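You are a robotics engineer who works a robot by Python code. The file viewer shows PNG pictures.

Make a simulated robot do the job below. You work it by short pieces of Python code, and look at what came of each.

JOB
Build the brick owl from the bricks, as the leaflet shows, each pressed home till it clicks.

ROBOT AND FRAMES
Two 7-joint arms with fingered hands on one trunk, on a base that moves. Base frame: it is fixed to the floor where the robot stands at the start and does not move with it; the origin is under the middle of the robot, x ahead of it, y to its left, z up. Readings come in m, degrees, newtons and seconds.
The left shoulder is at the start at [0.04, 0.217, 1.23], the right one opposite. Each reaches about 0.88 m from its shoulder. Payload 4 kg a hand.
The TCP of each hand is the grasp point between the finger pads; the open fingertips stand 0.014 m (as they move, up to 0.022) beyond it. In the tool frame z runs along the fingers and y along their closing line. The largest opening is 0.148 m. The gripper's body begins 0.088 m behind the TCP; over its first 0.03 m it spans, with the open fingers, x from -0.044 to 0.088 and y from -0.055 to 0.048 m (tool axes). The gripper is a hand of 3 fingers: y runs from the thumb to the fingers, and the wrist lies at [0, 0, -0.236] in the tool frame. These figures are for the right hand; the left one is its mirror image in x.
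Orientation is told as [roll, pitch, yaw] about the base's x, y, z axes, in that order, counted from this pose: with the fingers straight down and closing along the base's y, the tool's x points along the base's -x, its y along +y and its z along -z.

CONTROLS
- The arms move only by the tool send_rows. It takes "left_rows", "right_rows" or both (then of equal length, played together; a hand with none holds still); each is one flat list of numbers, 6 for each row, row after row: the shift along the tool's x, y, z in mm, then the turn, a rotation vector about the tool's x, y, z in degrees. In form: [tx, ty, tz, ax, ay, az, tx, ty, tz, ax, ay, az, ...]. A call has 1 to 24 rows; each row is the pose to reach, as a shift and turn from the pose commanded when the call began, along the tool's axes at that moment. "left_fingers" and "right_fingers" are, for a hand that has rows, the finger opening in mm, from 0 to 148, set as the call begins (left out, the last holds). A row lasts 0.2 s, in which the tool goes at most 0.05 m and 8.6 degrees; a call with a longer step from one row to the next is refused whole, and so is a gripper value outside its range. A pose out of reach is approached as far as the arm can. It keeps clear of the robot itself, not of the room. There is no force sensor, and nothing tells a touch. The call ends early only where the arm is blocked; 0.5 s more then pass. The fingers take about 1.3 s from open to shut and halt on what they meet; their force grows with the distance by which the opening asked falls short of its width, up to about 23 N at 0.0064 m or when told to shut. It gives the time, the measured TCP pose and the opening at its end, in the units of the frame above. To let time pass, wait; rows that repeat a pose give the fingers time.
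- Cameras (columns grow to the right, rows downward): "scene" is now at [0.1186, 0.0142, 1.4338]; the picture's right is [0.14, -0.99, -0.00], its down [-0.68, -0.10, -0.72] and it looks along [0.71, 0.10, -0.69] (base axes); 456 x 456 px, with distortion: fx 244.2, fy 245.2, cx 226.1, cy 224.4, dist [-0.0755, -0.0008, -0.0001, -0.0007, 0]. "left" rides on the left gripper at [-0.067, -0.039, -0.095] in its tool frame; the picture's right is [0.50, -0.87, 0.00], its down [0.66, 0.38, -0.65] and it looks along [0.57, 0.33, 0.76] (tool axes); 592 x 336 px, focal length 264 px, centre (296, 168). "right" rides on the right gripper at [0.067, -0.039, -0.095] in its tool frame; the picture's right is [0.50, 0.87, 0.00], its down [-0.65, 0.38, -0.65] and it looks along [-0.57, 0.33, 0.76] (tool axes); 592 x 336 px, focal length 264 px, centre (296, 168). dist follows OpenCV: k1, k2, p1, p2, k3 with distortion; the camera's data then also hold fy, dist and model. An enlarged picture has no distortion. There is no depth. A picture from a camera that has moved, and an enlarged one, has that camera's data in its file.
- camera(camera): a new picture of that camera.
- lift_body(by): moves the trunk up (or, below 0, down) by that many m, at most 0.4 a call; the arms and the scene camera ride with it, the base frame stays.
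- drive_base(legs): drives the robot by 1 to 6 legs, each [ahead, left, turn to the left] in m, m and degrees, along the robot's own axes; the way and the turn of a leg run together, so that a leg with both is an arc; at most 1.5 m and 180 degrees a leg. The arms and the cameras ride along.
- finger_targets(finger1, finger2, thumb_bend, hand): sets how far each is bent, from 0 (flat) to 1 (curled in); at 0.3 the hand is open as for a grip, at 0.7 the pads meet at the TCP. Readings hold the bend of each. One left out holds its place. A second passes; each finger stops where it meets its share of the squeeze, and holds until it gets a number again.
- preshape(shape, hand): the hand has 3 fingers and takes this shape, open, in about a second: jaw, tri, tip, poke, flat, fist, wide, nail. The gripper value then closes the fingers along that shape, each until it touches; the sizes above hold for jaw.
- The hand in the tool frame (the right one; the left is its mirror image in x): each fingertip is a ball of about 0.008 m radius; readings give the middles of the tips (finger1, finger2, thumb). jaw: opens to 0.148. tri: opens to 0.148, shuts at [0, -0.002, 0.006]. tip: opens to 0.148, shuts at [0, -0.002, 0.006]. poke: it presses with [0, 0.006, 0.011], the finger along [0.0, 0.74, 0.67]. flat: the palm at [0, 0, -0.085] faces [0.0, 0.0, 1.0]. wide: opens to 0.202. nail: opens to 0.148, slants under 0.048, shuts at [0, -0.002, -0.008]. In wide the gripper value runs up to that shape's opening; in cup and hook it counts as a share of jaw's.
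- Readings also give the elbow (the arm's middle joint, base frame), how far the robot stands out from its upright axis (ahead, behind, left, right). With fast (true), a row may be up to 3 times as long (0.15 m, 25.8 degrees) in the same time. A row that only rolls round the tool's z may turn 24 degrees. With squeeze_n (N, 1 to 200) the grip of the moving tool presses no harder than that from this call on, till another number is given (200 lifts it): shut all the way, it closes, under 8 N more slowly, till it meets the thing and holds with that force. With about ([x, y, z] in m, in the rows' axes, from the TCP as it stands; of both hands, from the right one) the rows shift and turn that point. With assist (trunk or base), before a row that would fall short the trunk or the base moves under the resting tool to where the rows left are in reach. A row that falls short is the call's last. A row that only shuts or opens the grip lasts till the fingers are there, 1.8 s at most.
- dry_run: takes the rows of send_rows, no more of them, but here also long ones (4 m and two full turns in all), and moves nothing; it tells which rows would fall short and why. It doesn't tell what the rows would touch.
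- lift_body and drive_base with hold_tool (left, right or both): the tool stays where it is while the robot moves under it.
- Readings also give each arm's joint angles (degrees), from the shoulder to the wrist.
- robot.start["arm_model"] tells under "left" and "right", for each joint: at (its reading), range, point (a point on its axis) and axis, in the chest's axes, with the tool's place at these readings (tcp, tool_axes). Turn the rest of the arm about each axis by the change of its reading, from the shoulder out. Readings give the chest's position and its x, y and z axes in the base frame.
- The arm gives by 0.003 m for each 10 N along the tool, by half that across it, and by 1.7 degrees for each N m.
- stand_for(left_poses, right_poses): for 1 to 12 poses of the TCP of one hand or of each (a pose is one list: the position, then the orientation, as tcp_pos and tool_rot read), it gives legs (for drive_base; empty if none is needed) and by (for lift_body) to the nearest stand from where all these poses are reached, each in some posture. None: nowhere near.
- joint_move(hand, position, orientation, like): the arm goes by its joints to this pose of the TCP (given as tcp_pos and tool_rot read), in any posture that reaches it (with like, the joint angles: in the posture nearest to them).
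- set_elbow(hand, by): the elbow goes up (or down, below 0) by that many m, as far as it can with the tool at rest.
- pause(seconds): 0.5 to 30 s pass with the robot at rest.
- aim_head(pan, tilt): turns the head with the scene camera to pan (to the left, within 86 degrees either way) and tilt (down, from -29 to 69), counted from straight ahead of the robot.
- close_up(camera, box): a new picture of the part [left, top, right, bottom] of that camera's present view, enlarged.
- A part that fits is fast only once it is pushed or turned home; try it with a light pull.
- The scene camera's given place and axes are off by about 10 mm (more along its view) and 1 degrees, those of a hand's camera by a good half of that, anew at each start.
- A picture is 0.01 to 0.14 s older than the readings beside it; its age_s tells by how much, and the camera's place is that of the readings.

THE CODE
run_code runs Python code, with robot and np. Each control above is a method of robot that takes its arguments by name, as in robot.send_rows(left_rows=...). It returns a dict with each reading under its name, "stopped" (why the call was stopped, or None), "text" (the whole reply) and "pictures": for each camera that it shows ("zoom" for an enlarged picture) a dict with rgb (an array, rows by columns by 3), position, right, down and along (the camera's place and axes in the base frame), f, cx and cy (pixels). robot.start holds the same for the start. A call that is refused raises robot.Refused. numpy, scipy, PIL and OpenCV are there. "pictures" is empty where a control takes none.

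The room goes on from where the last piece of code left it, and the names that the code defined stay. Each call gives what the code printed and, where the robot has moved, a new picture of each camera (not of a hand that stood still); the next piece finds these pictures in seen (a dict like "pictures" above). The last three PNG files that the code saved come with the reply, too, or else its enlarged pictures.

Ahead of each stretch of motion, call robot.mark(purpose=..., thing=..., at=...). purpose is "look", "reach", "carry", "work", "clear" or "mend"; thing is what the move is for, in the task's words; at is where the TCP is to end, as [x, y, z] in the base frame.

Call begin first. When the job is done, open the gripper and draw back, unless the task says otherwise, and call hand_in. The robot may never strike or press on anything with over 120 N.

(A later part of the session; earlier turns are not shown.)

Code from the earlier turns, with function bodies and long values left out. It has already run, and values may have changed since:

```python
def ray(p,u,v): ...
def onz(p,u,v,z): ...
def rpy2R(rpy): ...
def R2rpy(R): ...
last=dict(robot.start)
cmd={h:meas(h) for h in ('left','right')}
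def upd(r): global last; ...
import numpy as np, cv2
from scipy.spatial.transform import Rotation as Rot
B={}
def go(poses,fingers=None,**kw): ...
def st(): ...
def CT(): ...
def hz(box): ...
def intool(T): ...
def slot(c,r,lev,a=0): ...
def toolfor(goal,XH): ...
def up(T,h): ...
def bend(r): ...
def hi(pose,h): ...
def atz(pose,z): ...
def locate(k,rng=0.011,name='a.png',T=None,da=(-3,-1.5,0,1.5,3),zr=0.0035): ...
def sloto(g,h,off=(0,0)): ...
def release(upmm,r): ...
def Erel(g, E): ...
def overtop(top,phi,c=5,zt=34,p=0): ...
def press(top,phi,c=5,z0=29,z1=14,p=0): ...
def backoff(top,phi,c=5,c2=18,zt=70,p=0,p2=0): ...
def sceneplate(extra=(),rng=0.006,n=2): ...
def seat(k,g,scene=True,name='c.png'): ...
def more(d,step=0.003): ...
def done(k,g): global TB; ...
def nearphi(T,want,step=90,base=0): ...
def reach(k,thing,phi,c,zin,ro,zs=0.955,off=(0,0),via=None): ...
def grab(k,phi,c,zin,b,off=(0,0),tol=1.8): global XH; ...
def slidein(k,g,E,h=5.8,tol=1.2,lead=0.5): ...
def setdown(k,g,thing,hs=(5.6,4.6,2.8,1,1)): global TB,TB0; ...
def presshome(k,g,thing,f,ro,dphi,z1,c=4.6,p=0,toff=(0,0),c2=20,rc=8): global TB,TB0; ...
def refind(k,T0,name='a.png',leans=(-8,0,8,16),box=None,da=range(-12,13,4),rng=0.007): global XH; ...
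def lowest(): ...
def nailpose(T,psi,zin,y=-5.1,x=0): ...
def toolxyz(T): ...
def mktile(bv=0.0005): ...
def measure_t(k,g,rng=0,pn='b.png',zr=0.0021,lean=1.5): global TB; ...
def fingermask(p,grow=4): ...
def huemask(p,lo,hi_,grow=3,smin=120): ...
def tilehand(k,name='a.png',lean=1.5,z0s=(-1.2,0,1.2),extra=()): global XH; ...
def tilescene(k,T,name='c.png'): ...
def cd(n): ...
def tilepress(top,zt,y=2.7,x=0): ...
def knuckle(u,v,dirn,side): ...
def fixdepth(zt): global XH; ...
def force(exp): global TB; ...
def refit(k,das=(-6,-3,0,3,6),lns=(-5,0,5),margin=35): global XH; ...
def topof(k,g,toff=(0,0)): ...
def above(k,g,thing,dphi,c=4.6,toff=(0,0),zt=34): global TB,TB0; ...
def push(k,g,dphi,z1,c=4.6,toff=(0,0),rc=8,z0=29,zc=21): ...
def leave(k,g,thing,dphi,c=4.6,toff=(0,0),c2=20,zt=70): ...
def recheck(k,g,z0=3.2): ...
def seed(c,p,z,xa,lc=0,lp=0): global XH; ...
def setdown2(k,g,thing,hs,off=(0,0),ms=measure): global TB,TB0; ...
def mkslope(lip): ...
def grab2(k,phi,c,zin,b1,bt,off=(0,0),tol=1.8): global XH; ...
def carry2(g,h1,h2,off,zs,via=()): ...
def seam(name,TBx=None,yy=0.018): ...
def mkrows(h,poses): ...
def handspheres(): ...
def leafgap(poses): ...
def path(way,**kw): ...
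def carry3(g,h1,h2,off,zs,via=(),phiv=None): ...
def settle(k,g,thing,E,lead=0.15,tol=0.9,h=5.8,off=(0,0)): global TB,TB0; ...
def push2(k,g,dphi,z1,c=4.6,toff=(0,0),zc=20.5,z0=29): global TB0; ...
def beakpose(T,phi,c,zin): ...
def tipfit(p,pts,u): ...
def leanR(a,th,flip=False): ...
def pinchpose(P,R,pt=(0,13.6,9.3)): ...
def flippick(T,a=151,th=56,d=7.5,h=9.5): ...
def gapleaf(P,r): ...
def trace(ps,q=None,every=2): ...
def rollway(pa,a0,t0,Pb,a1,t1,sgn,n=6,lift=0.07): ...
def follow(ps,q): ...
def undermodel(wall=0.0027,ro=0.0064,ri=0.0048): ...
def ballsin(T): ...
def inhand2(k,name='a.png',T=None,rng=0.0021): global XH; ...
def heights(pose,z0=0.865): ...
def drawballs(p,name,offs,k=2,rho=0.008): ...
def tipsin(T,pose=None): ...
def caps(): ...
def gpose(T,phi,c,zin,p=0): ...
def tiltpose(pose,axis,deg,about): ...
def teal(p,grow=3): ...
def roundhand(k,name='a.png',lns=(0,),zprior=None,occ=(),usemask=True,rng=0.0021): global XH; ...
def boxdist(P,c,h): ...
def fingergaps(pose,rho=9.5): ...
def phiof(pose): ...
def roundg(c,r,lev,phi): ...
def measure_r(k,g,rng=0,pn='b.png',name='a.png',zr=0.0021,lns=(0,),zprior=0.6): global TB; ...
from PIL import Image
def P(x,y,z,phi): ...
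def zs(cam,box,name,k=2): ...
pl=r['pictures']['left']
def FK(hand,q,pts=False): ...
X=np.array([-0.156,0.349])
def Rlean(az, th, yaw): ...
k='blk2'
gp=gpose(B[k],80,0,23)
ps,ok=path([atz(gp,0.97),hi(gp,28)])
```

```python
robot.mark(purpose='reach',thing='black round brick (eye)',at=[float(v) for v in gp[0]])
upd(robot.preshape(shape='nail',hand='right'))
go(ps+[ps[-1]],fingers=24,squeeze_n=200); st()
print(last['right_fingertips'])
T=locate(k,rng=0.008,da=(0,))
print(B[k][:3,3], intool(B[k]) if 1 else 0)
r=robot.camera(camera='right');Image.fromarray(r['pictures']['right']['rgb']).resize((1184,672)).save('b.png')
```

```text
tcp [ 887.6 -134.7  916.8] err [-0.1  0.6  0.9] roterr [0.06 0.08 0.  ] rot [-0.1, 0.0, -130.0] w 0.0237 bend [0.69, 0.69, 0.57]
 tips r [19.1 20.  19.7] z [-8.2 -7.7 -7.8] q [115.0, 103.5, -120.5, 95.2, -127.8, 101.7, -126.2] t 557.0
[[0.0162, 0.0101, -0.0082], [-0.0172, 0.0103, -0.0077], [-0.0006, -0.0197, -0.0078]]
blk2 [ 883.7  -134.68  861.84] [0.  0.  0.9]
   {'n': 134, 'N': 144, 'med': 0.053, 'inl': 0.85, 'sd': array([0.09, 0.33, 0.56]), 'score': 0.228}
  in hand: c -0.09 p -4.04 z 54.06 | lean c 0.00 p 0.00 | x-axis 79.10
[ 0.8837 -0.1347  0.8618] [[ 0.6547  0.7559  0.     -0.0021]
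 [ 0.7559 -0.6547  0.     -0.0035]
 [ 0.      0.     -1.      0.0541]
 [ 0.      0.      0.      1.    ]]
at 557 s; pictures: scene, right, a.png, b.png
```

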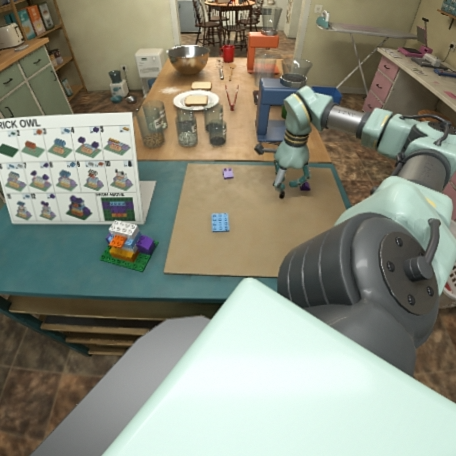

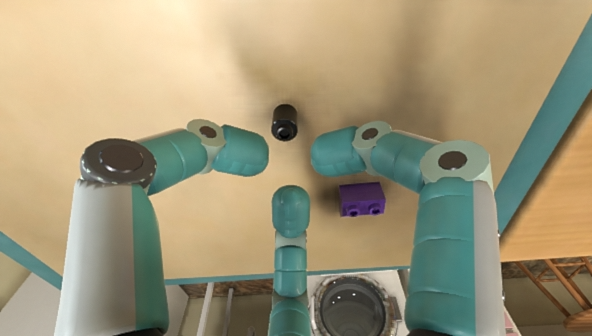

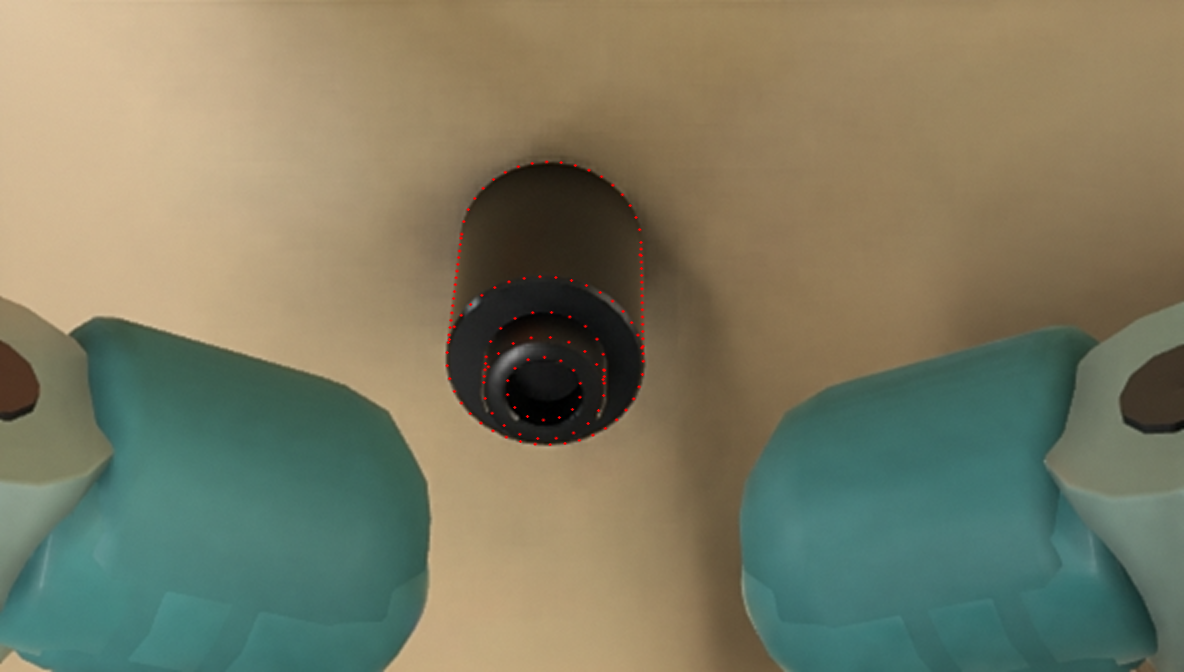

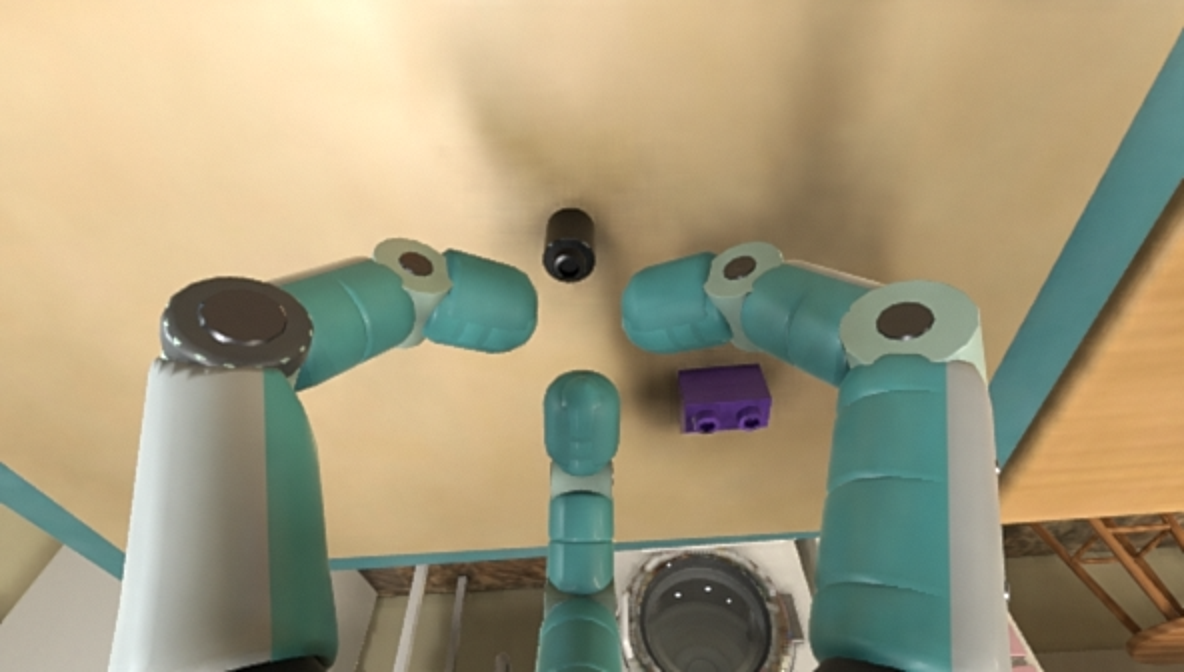

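```python
cd('descend')
gp=gpose(B[k],80,0,24.0)
go([hi(gp,16),hi(gp,6),hi(gp,1),gp,gp]); st()
T=locate(k,rng=0.003,da=(0,))
z=hz([236,110,346,210]); 
Image.fromarray(z['rgb']).resize((1184,672)).save('b.png')
tipsin(B[k])
```

```text
descend (gp) : cmd 'right' [] ->a; hi + NULL gp 24 call2 ->m; go + NULL lin + NULL a, m 0.02 ('step',) call_kw lin + NULL m, gp 0.01 ('step',) call_kw + gp list1 + call1 return_value 

tcp [ 883.1 -134.9  887.5] err [-0.6 -0.2  1.7] roterr [-0.01  0.14 -0.  ] rot [-0.1, -0.1, -130.0] w 0.0237 bend [0.69, 0.69, 0.57]
 tips r [19.1 20.  19.7] z [-8.2 -7.7 -7.8] q [114.9, 103.0, -126.3, 94.7, -124.6, 93.9, -122.2] t 558.3
blk2 [ 883.64 -133.65  863.88] [0.  0.  0.9]
   {'n': 129, 'N': 138, 'med': 0.087, 'inl': 0.7, 'sd': array([0.08, 0.35, 0.46]), 'score': 0.227}
at 558 s; pictures: scene, right, a.png, b.png
```

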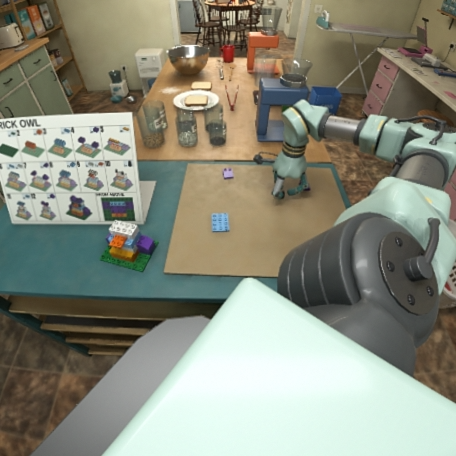

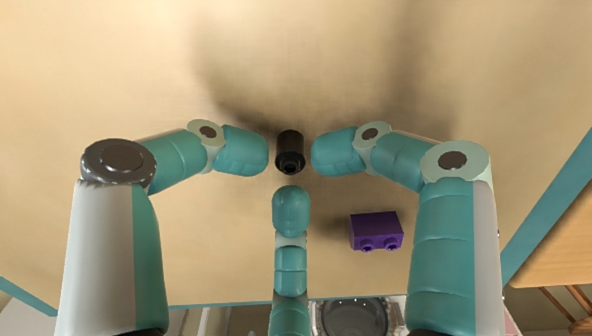

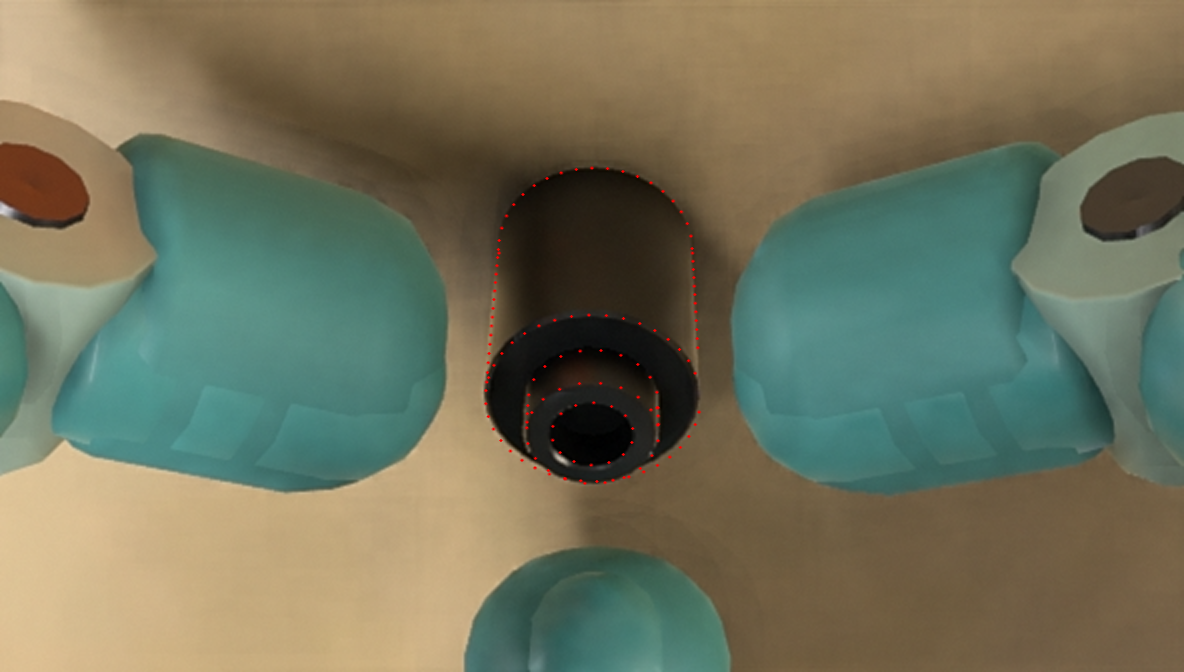

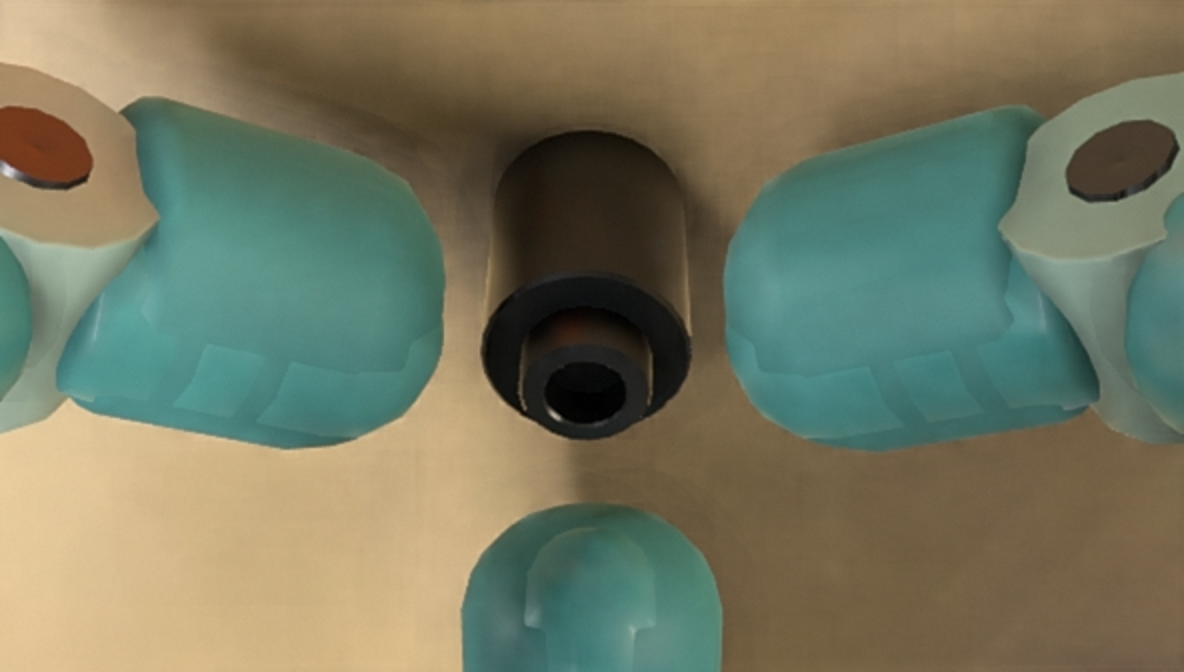

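```python
g2=hi(cmd['right'],-0.8)
go([g2]); go([g2],fingers=0,squeeze_n=5); st()
print(last['right_fingertips'])
T=locate(k,rng=0.003,da=(0,))
z=hz([236,110,346,210]); 
Image.fromarray(z['rgb']).resize((1184,672)).save('b.png')
print(intool(B[k]))
```

```text
tcp [ 883.5 -133.9  886. ] err [-0.2  0.8  1. ] roterr [-0.01  0.14 -0.  ] rot [-0.1, -0.1, -130.0] w 0.0096 bend [0.72, 0.72, 0.6]
 tips r [12.7 12.4 13.4] z [-7.7 -7.8 -7.8] q [114.9, 102.9, -126.6, 94.6, -124.4, 93.5, -122.1] t 560.2
[[0.0112, 0.0059, -0.0077], [-0.0108, 0.0061, -0.0078], [-0.0003, -0.0134, -0.0078]]
blk2 [ 882.85 -134.2   864.58] [0.  0.  0.9]
   {'n': 30, 'N': 30, 'med': 0.041, 'inl': 0.93, 'sd': array([0.17, 0.56, 0.77]), 'score': 0.232}
  in hand: c 0.32 p -0.93 z 20.46 | lean c 0.00 p 0.00 | x-axis 79.10
[[ 0.6547  0.7559  0.     -0.0002]
 [ 0.7559 -0.6547  0.     -0.001 ]
 [ 0.      0.     -1.      0.0205]
 [ 0.      0.      0.      1.    ]]
at 560 s; pictures: scene, right, a.png, b.png
```

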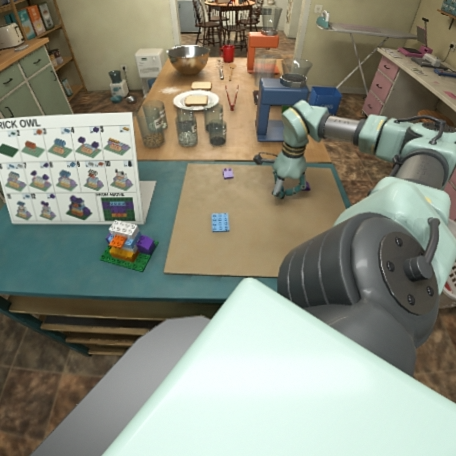

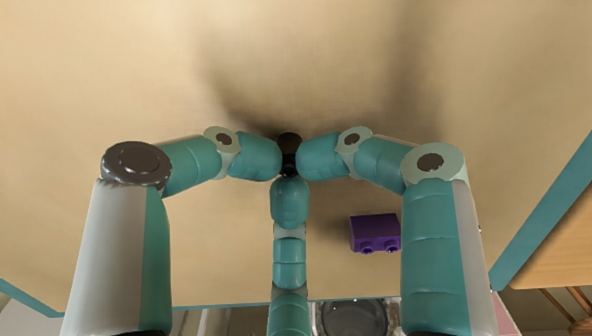

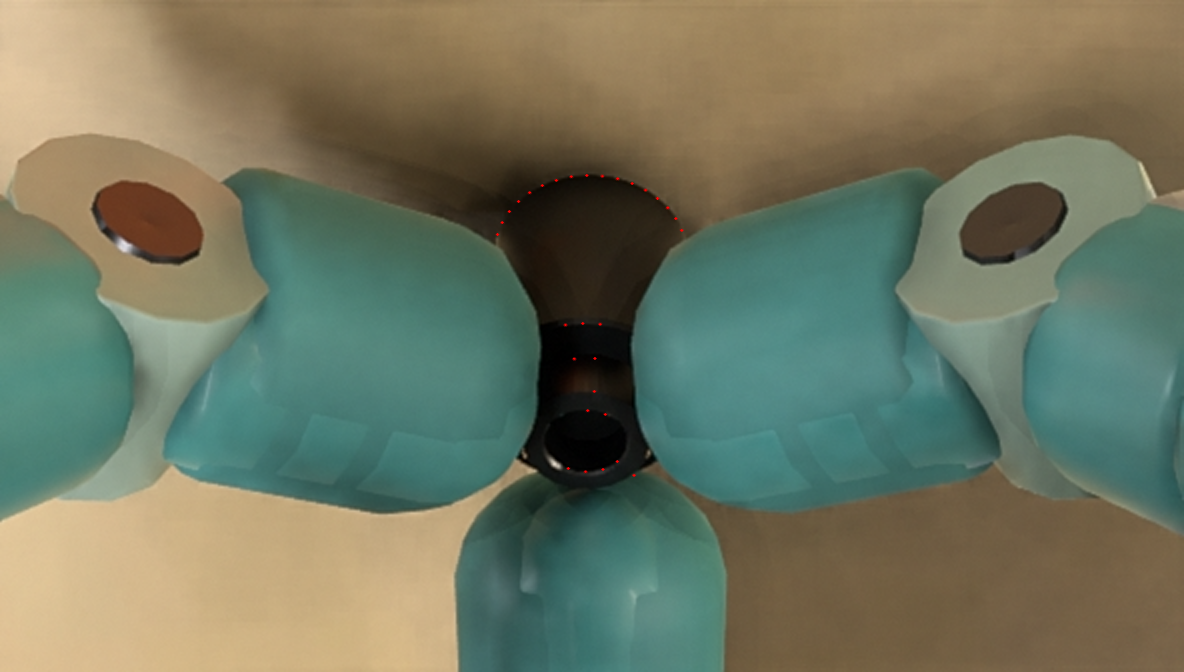

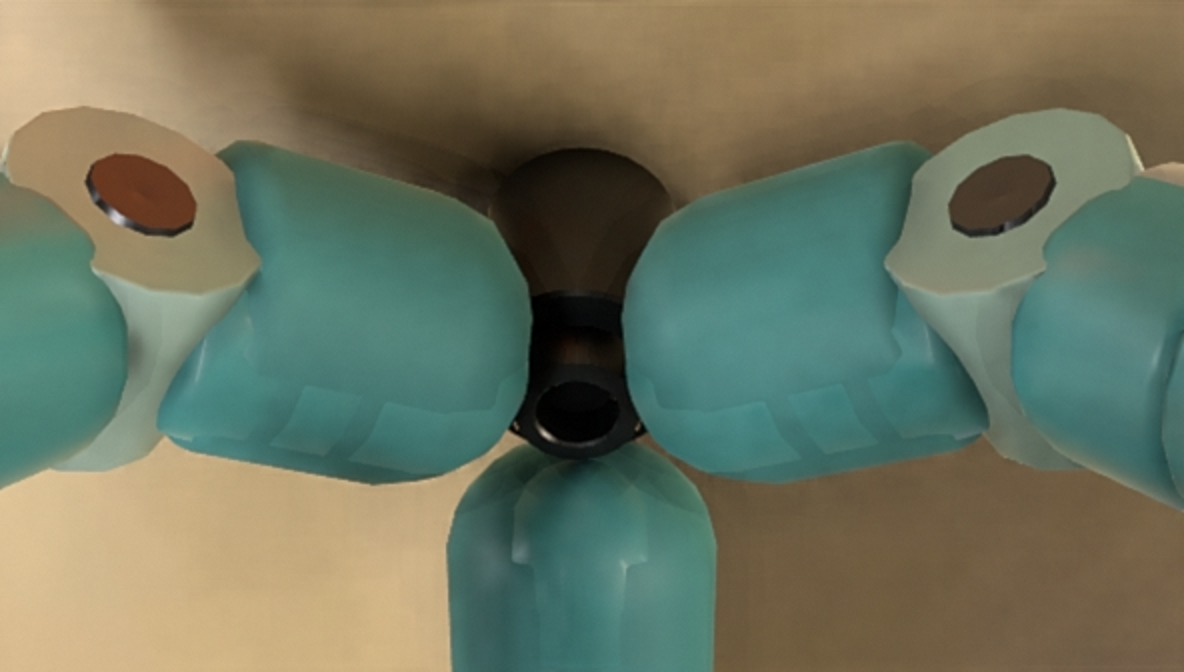

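```python
g=None
robot.mark(purpose='carry',thing='black round brick (eye)',at=[float(v) for v in slot(2,2,3,0)[:3,3]+np.array([0,0,0.021])])
z0=hz([236,110,346,210])['rgb']
a=cmd['right']; go([hi(a,5),hi(a,12),hi(a,20),hi(a,20)]); st()
z=hz([236,110,346,210]); Image.fromarray(z['rgb']).resize((1184,672)).save('b.png')
XH=np.linalg.inv(CT())@up(B[k],20) if 0 else intool(up(B[k],20))
print(XH)
roundhand(k,lns=(0,),zprior=0.8)
```

```text
tcp [ 883.1 -134.6  905.3] err [-0.6  0.1  0.3] roterr [0.06 0.08 0.  ] rot [-0.1, 0.0, -130.0] w 0.0095 bend [0.72, 0.72, 0.6]
 tips r [12.7 12.4 14.1] z [-7.7 -7.8 -8.1] q [113.3, 103.5, -121.4, 95.7, -126.1, 98.2, -124.1] t 561.4
  in hand: c 0.32 p -0.93 z 20.46 | lean c 0.00 p 0.00 | x-axis 79.10
[[ 0.6547  0.7559  0.     -0.0002]
 [ 0.7559 -0.6547  0.     -0.001 ]
 [ 0.      0.     -1.      0.0205]
 [ 0.      0.      0.      1.    ]]
blk2 0.237 {'n': 52, 'N': 56, 'med': 0.045, 'inl': 0.82, 'sd': array([0.18, 0.41, 0.68, 0.58, 0.51])}
  in hand: c 0.40 p -0.89 z 20.58 | lean c -0.49 p 0.27 | x-axis 79.10
at 561 s; pictures: scene, right, b.png, a.png
```

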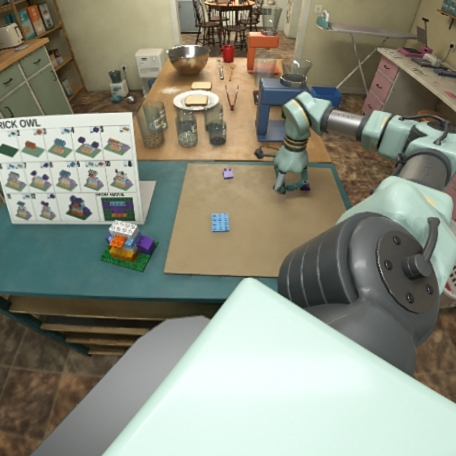

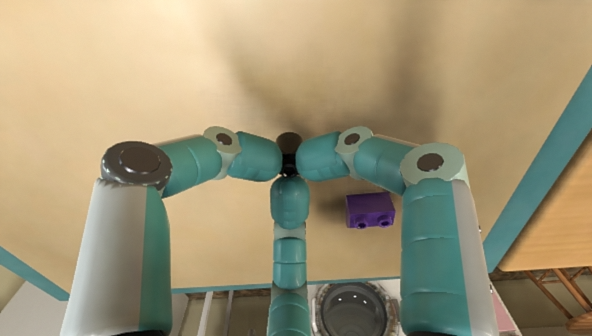

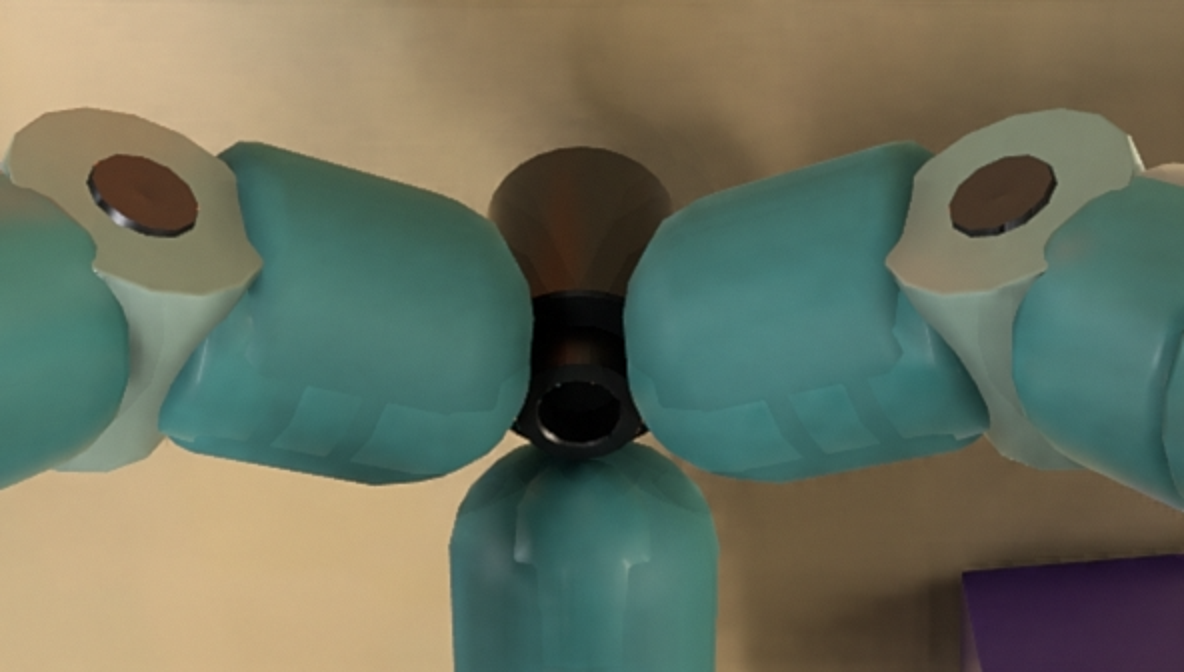

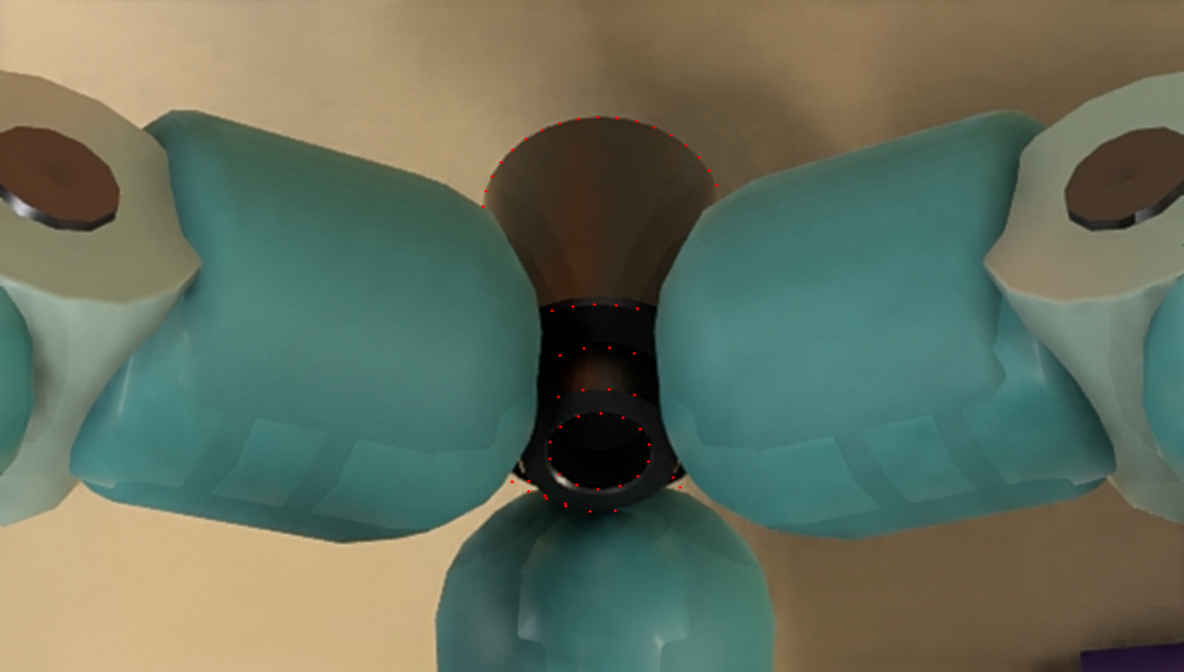

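```python
g=roundg(2,2,3,88.3); print(g)
carry3(g,40,20,(-1.5,-3),0.985,via=[(0.78,0.10)])
T,E=measure_r(k,g,rng=0.008)
r=robot.camera(camera='right');Image.fromarray(r['pictures']['right']['rgb']).resize((1184,672)).save('c.png')
```

```text
(2, 2, 3, 116.0)
rows 17 leaflet gap 89
tcp [692.3 333.  962.2] err [-0.9 -1.1  1.4] roterr [ 0.18 -0.11  0.22] rot [0.4, 0.0, -121.4] w 0.0095 bend [0.72, 0.72, 0.6]
 tips r [12.7 12.4 14.1] z [-7.7 -7.8 -8.1] q [97.2, 37.4, -105.7, 98.5, -114.4, 93.6, -64.7] t 566.2
plate [696.21 308.2  856.17] [  -0.28   -0.04 -106.89]
   {'n': 6159, 'N': 6588, 'med': 0.134, 'inl': 0.51, 'sd': array([0.02, 0.02, 0.05, 0.03, 0.02, 0.02]), 'score': 0.274}
blk2 0.184 {'n': 76, 'N': 102, 'med': 0.035, 'inl': 0.61, 'sd': array([0.12, 0.36, 0.53, 0.53, 0.44])}
  in hand: c 0.62 p -0.77 z 20.48 | lean c -0.45 p 0.17 | x-axis 79.10
  round vs slot: mm [-0.1  -3.59 20.7 ] axis lean deg (x,y) [ 0.11 -0.3 ]
at 566 s; pictures: scene, right, a.png, b.png, c.png
```

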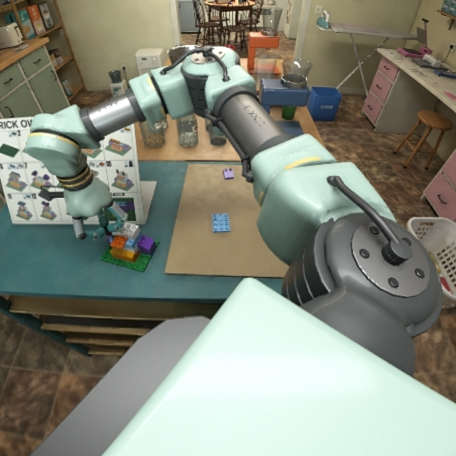

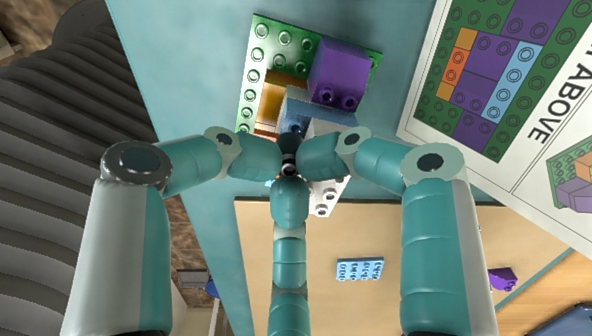

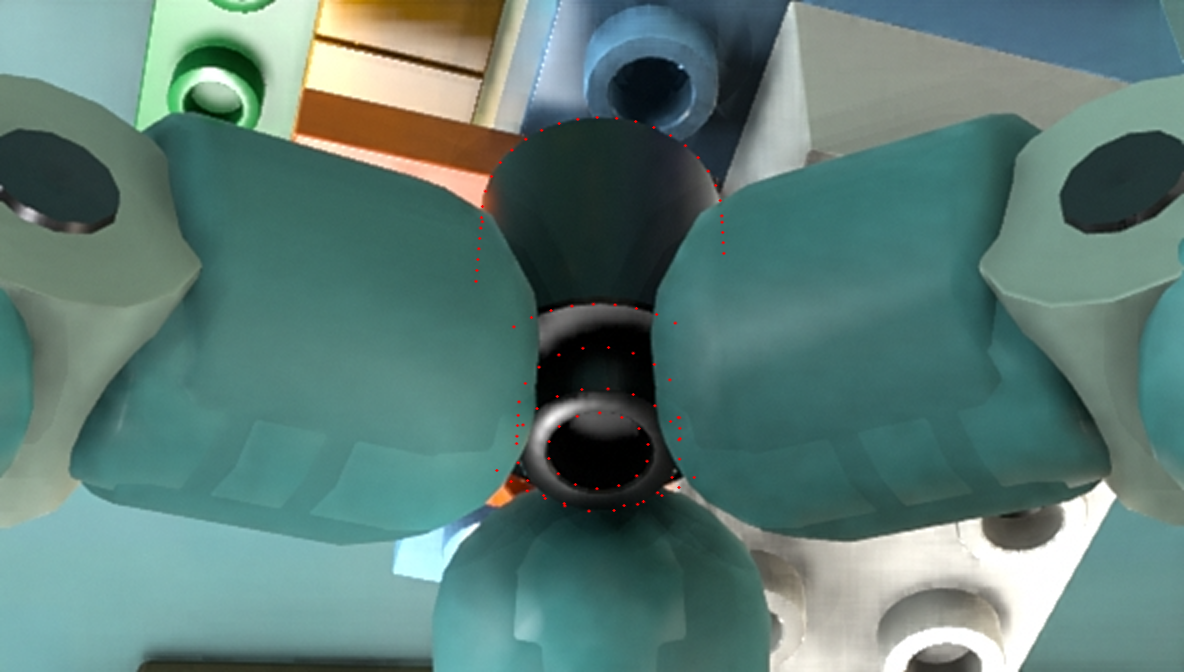

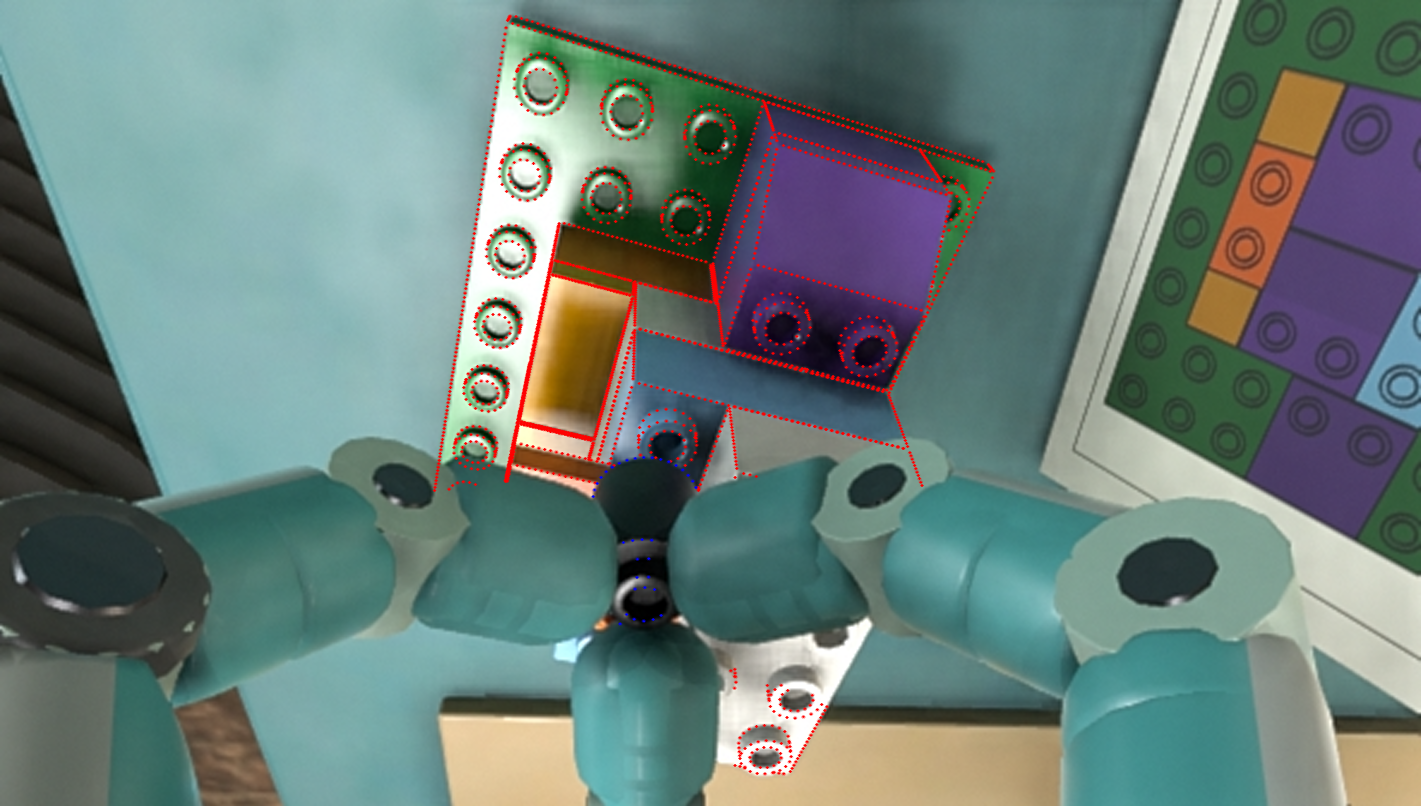

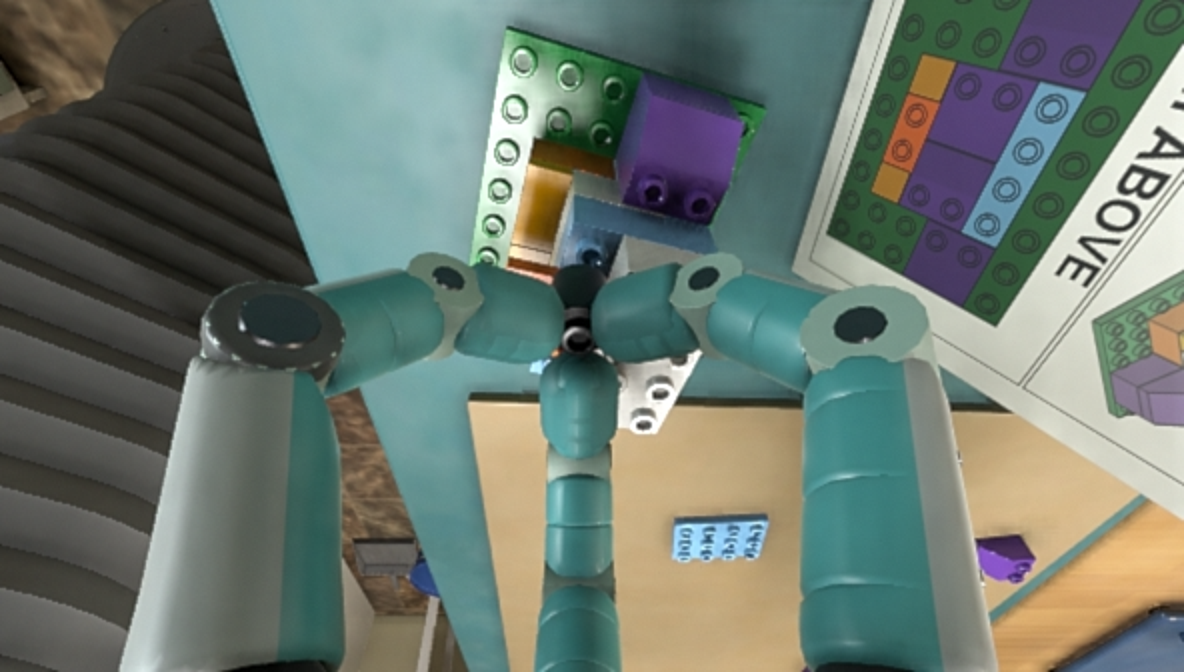

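```python
ps=[toolfor(sloto(g,h,o),XH) for h,o in [(15,(-0.8,-2.0)),(9.5,(-0.5,-1.0)),(5.8,(-0.1,-0.3)),(5.8,(-0.1,-0.3))]]
go(ps); st()
T,E=measure_r(k,g)
```

```text
tcp [695.4 333.  946.7] err [-1.  -0.1  0.8] roterr [ 0.14 -0.15  0.39] rot [0.2, -0.2, -121.4] w 0.0095 bend [0.72, 0.72, 0.6]
 tips r [12.7 12.4 14.1] z [-7.7 -7.8 -8.1] q [95.4, 37.7, -105.9, 97.5, -114.7, 92.1, -65.1] t 567.3
plate [695.99 308.3  856.23] [  -0.09    0.11 -107.07]
   {'n': 4781, 'N': 5260, 'med': 0.121, 'inl': 0.53, 'sd': array([0.02, 0.02, 0.05, 0.03, 0.03, 0.02]), 'score': 0.271}
blk2 0.188 {'n': 73, 'N': 101, 'med': 0.043, 'inl': 0.6, 'sd': array([0.12, 0.35, 0.52, 0.53, 0.44])}
  in hand: c 0.62 p -0.82 z 20.47 | lean c -0.49 p 0.63 | x-axis 79.09
  round vs slot: mm [-0.24  0.03  5.76] axis lean deg (x,y) [-0.24  0.6 ]
at 567 s; pictures: scene, right, a.png, b.png
```

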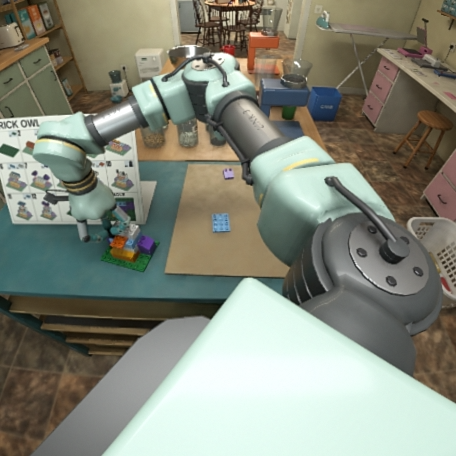

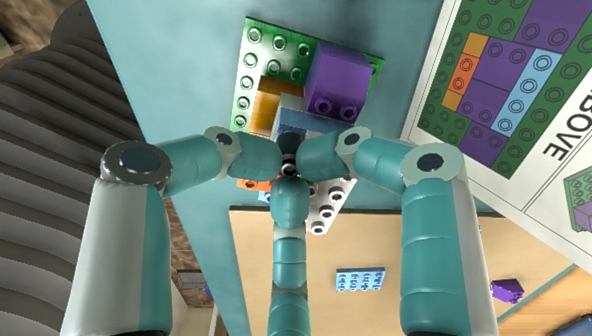

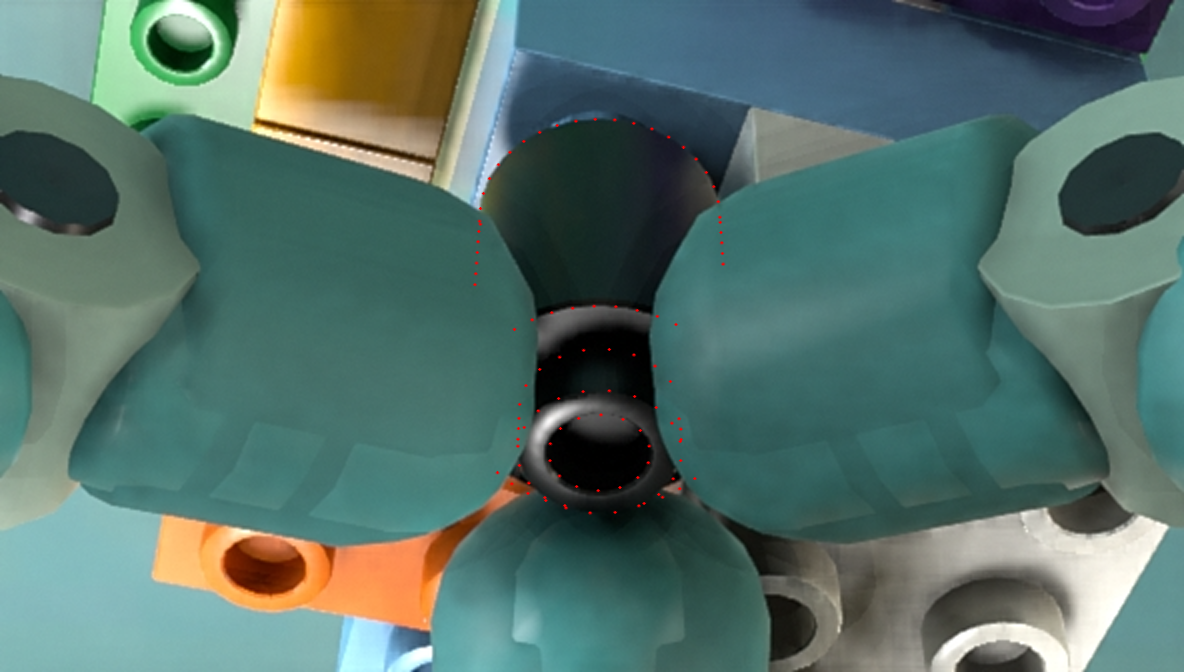

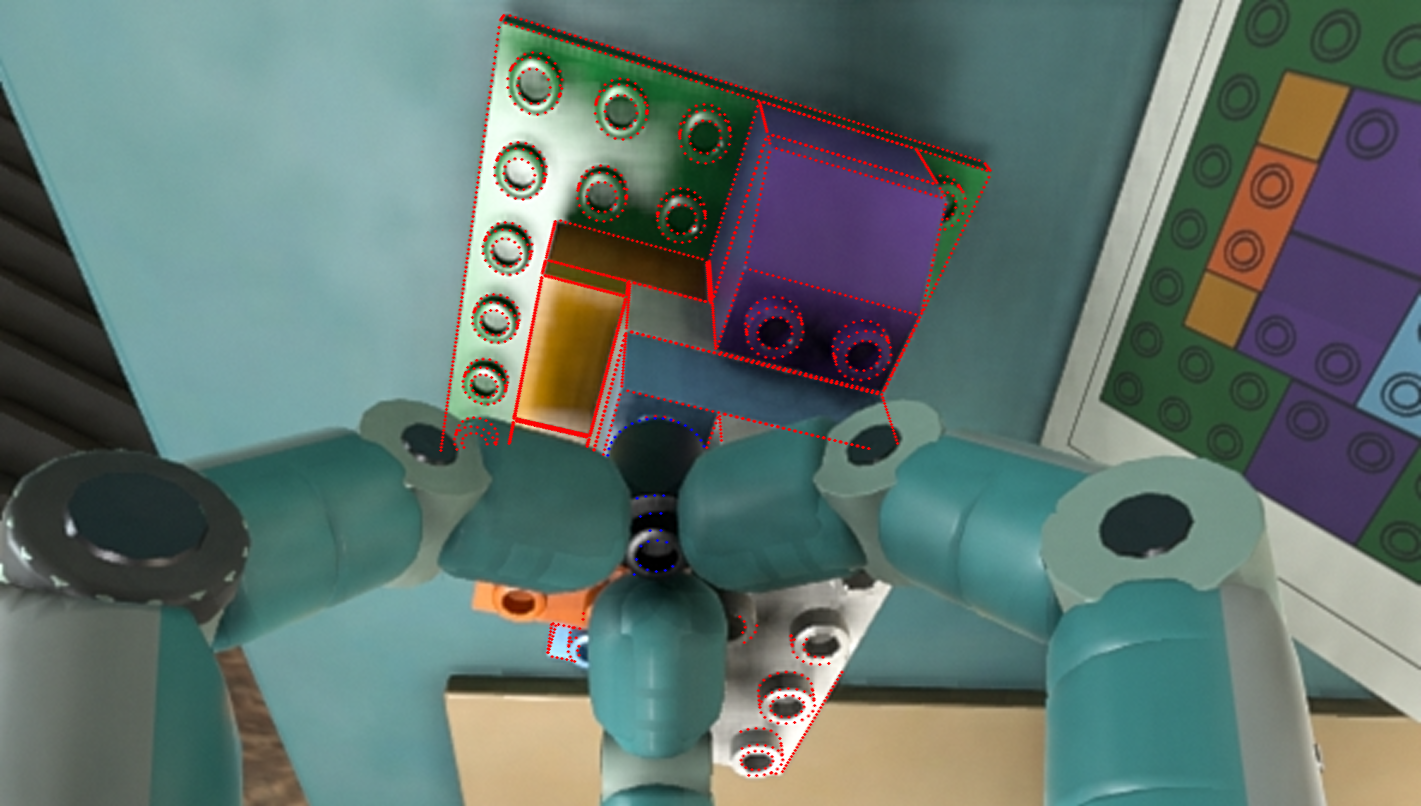

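```python
E,f=setdown2(k,g,'black round brick (eye)',[3.8,2.0,0.2,-1.6,-2.4,-2.4],off=(0.05,-0.2),ms=lambda k,g:measure_r(k,g,zr=0.004,rng=0.003,zprior=1.5))
```

```text
tcp [693.8 331.4 941.9] err [-2.  -1.5  4.2] roterr [ 0.05 -0.31  0.45] rot [0.9, 0.2, -121.5] w 0.0103 bend [0.73, 0.73, 0.6]
 tips r [12.7 12.4 14.5] z [-7.7 -7.8 -8. ] q [95.0, 37.3, -106.3, 98.0, -115.9, 91.7, -63.8] t 568.6
plate [695.93 308.16 853.12] [  -0.43    0.12 -107.18]
   {'n': 4282, 'N': 4633, 'med': 0.12, 'inl': 0.56, 'sd': array([0.02, 0.02, 0.05, 0.04, 0.03, 0.02]), 'score': 0.28}
blk2 0.194 {'n': 77, 'N': 103, 'med': 0.065, 'inl': 0.59, 'sd': array([0.17, 0.46, 0.68, 0.54, 0.52])}
  in hand: c 0.10 p -0.25 z 20.29 | lean c 0.94 p -2.08 | x-axis 79.09
  round vs slot: mm [0.29 0.05 0.79] axis lean deg (x,y) [-0.64 -3.32]
force ~ 10.1
at 569 s; pictures: scene, right, a.png, b.png
```

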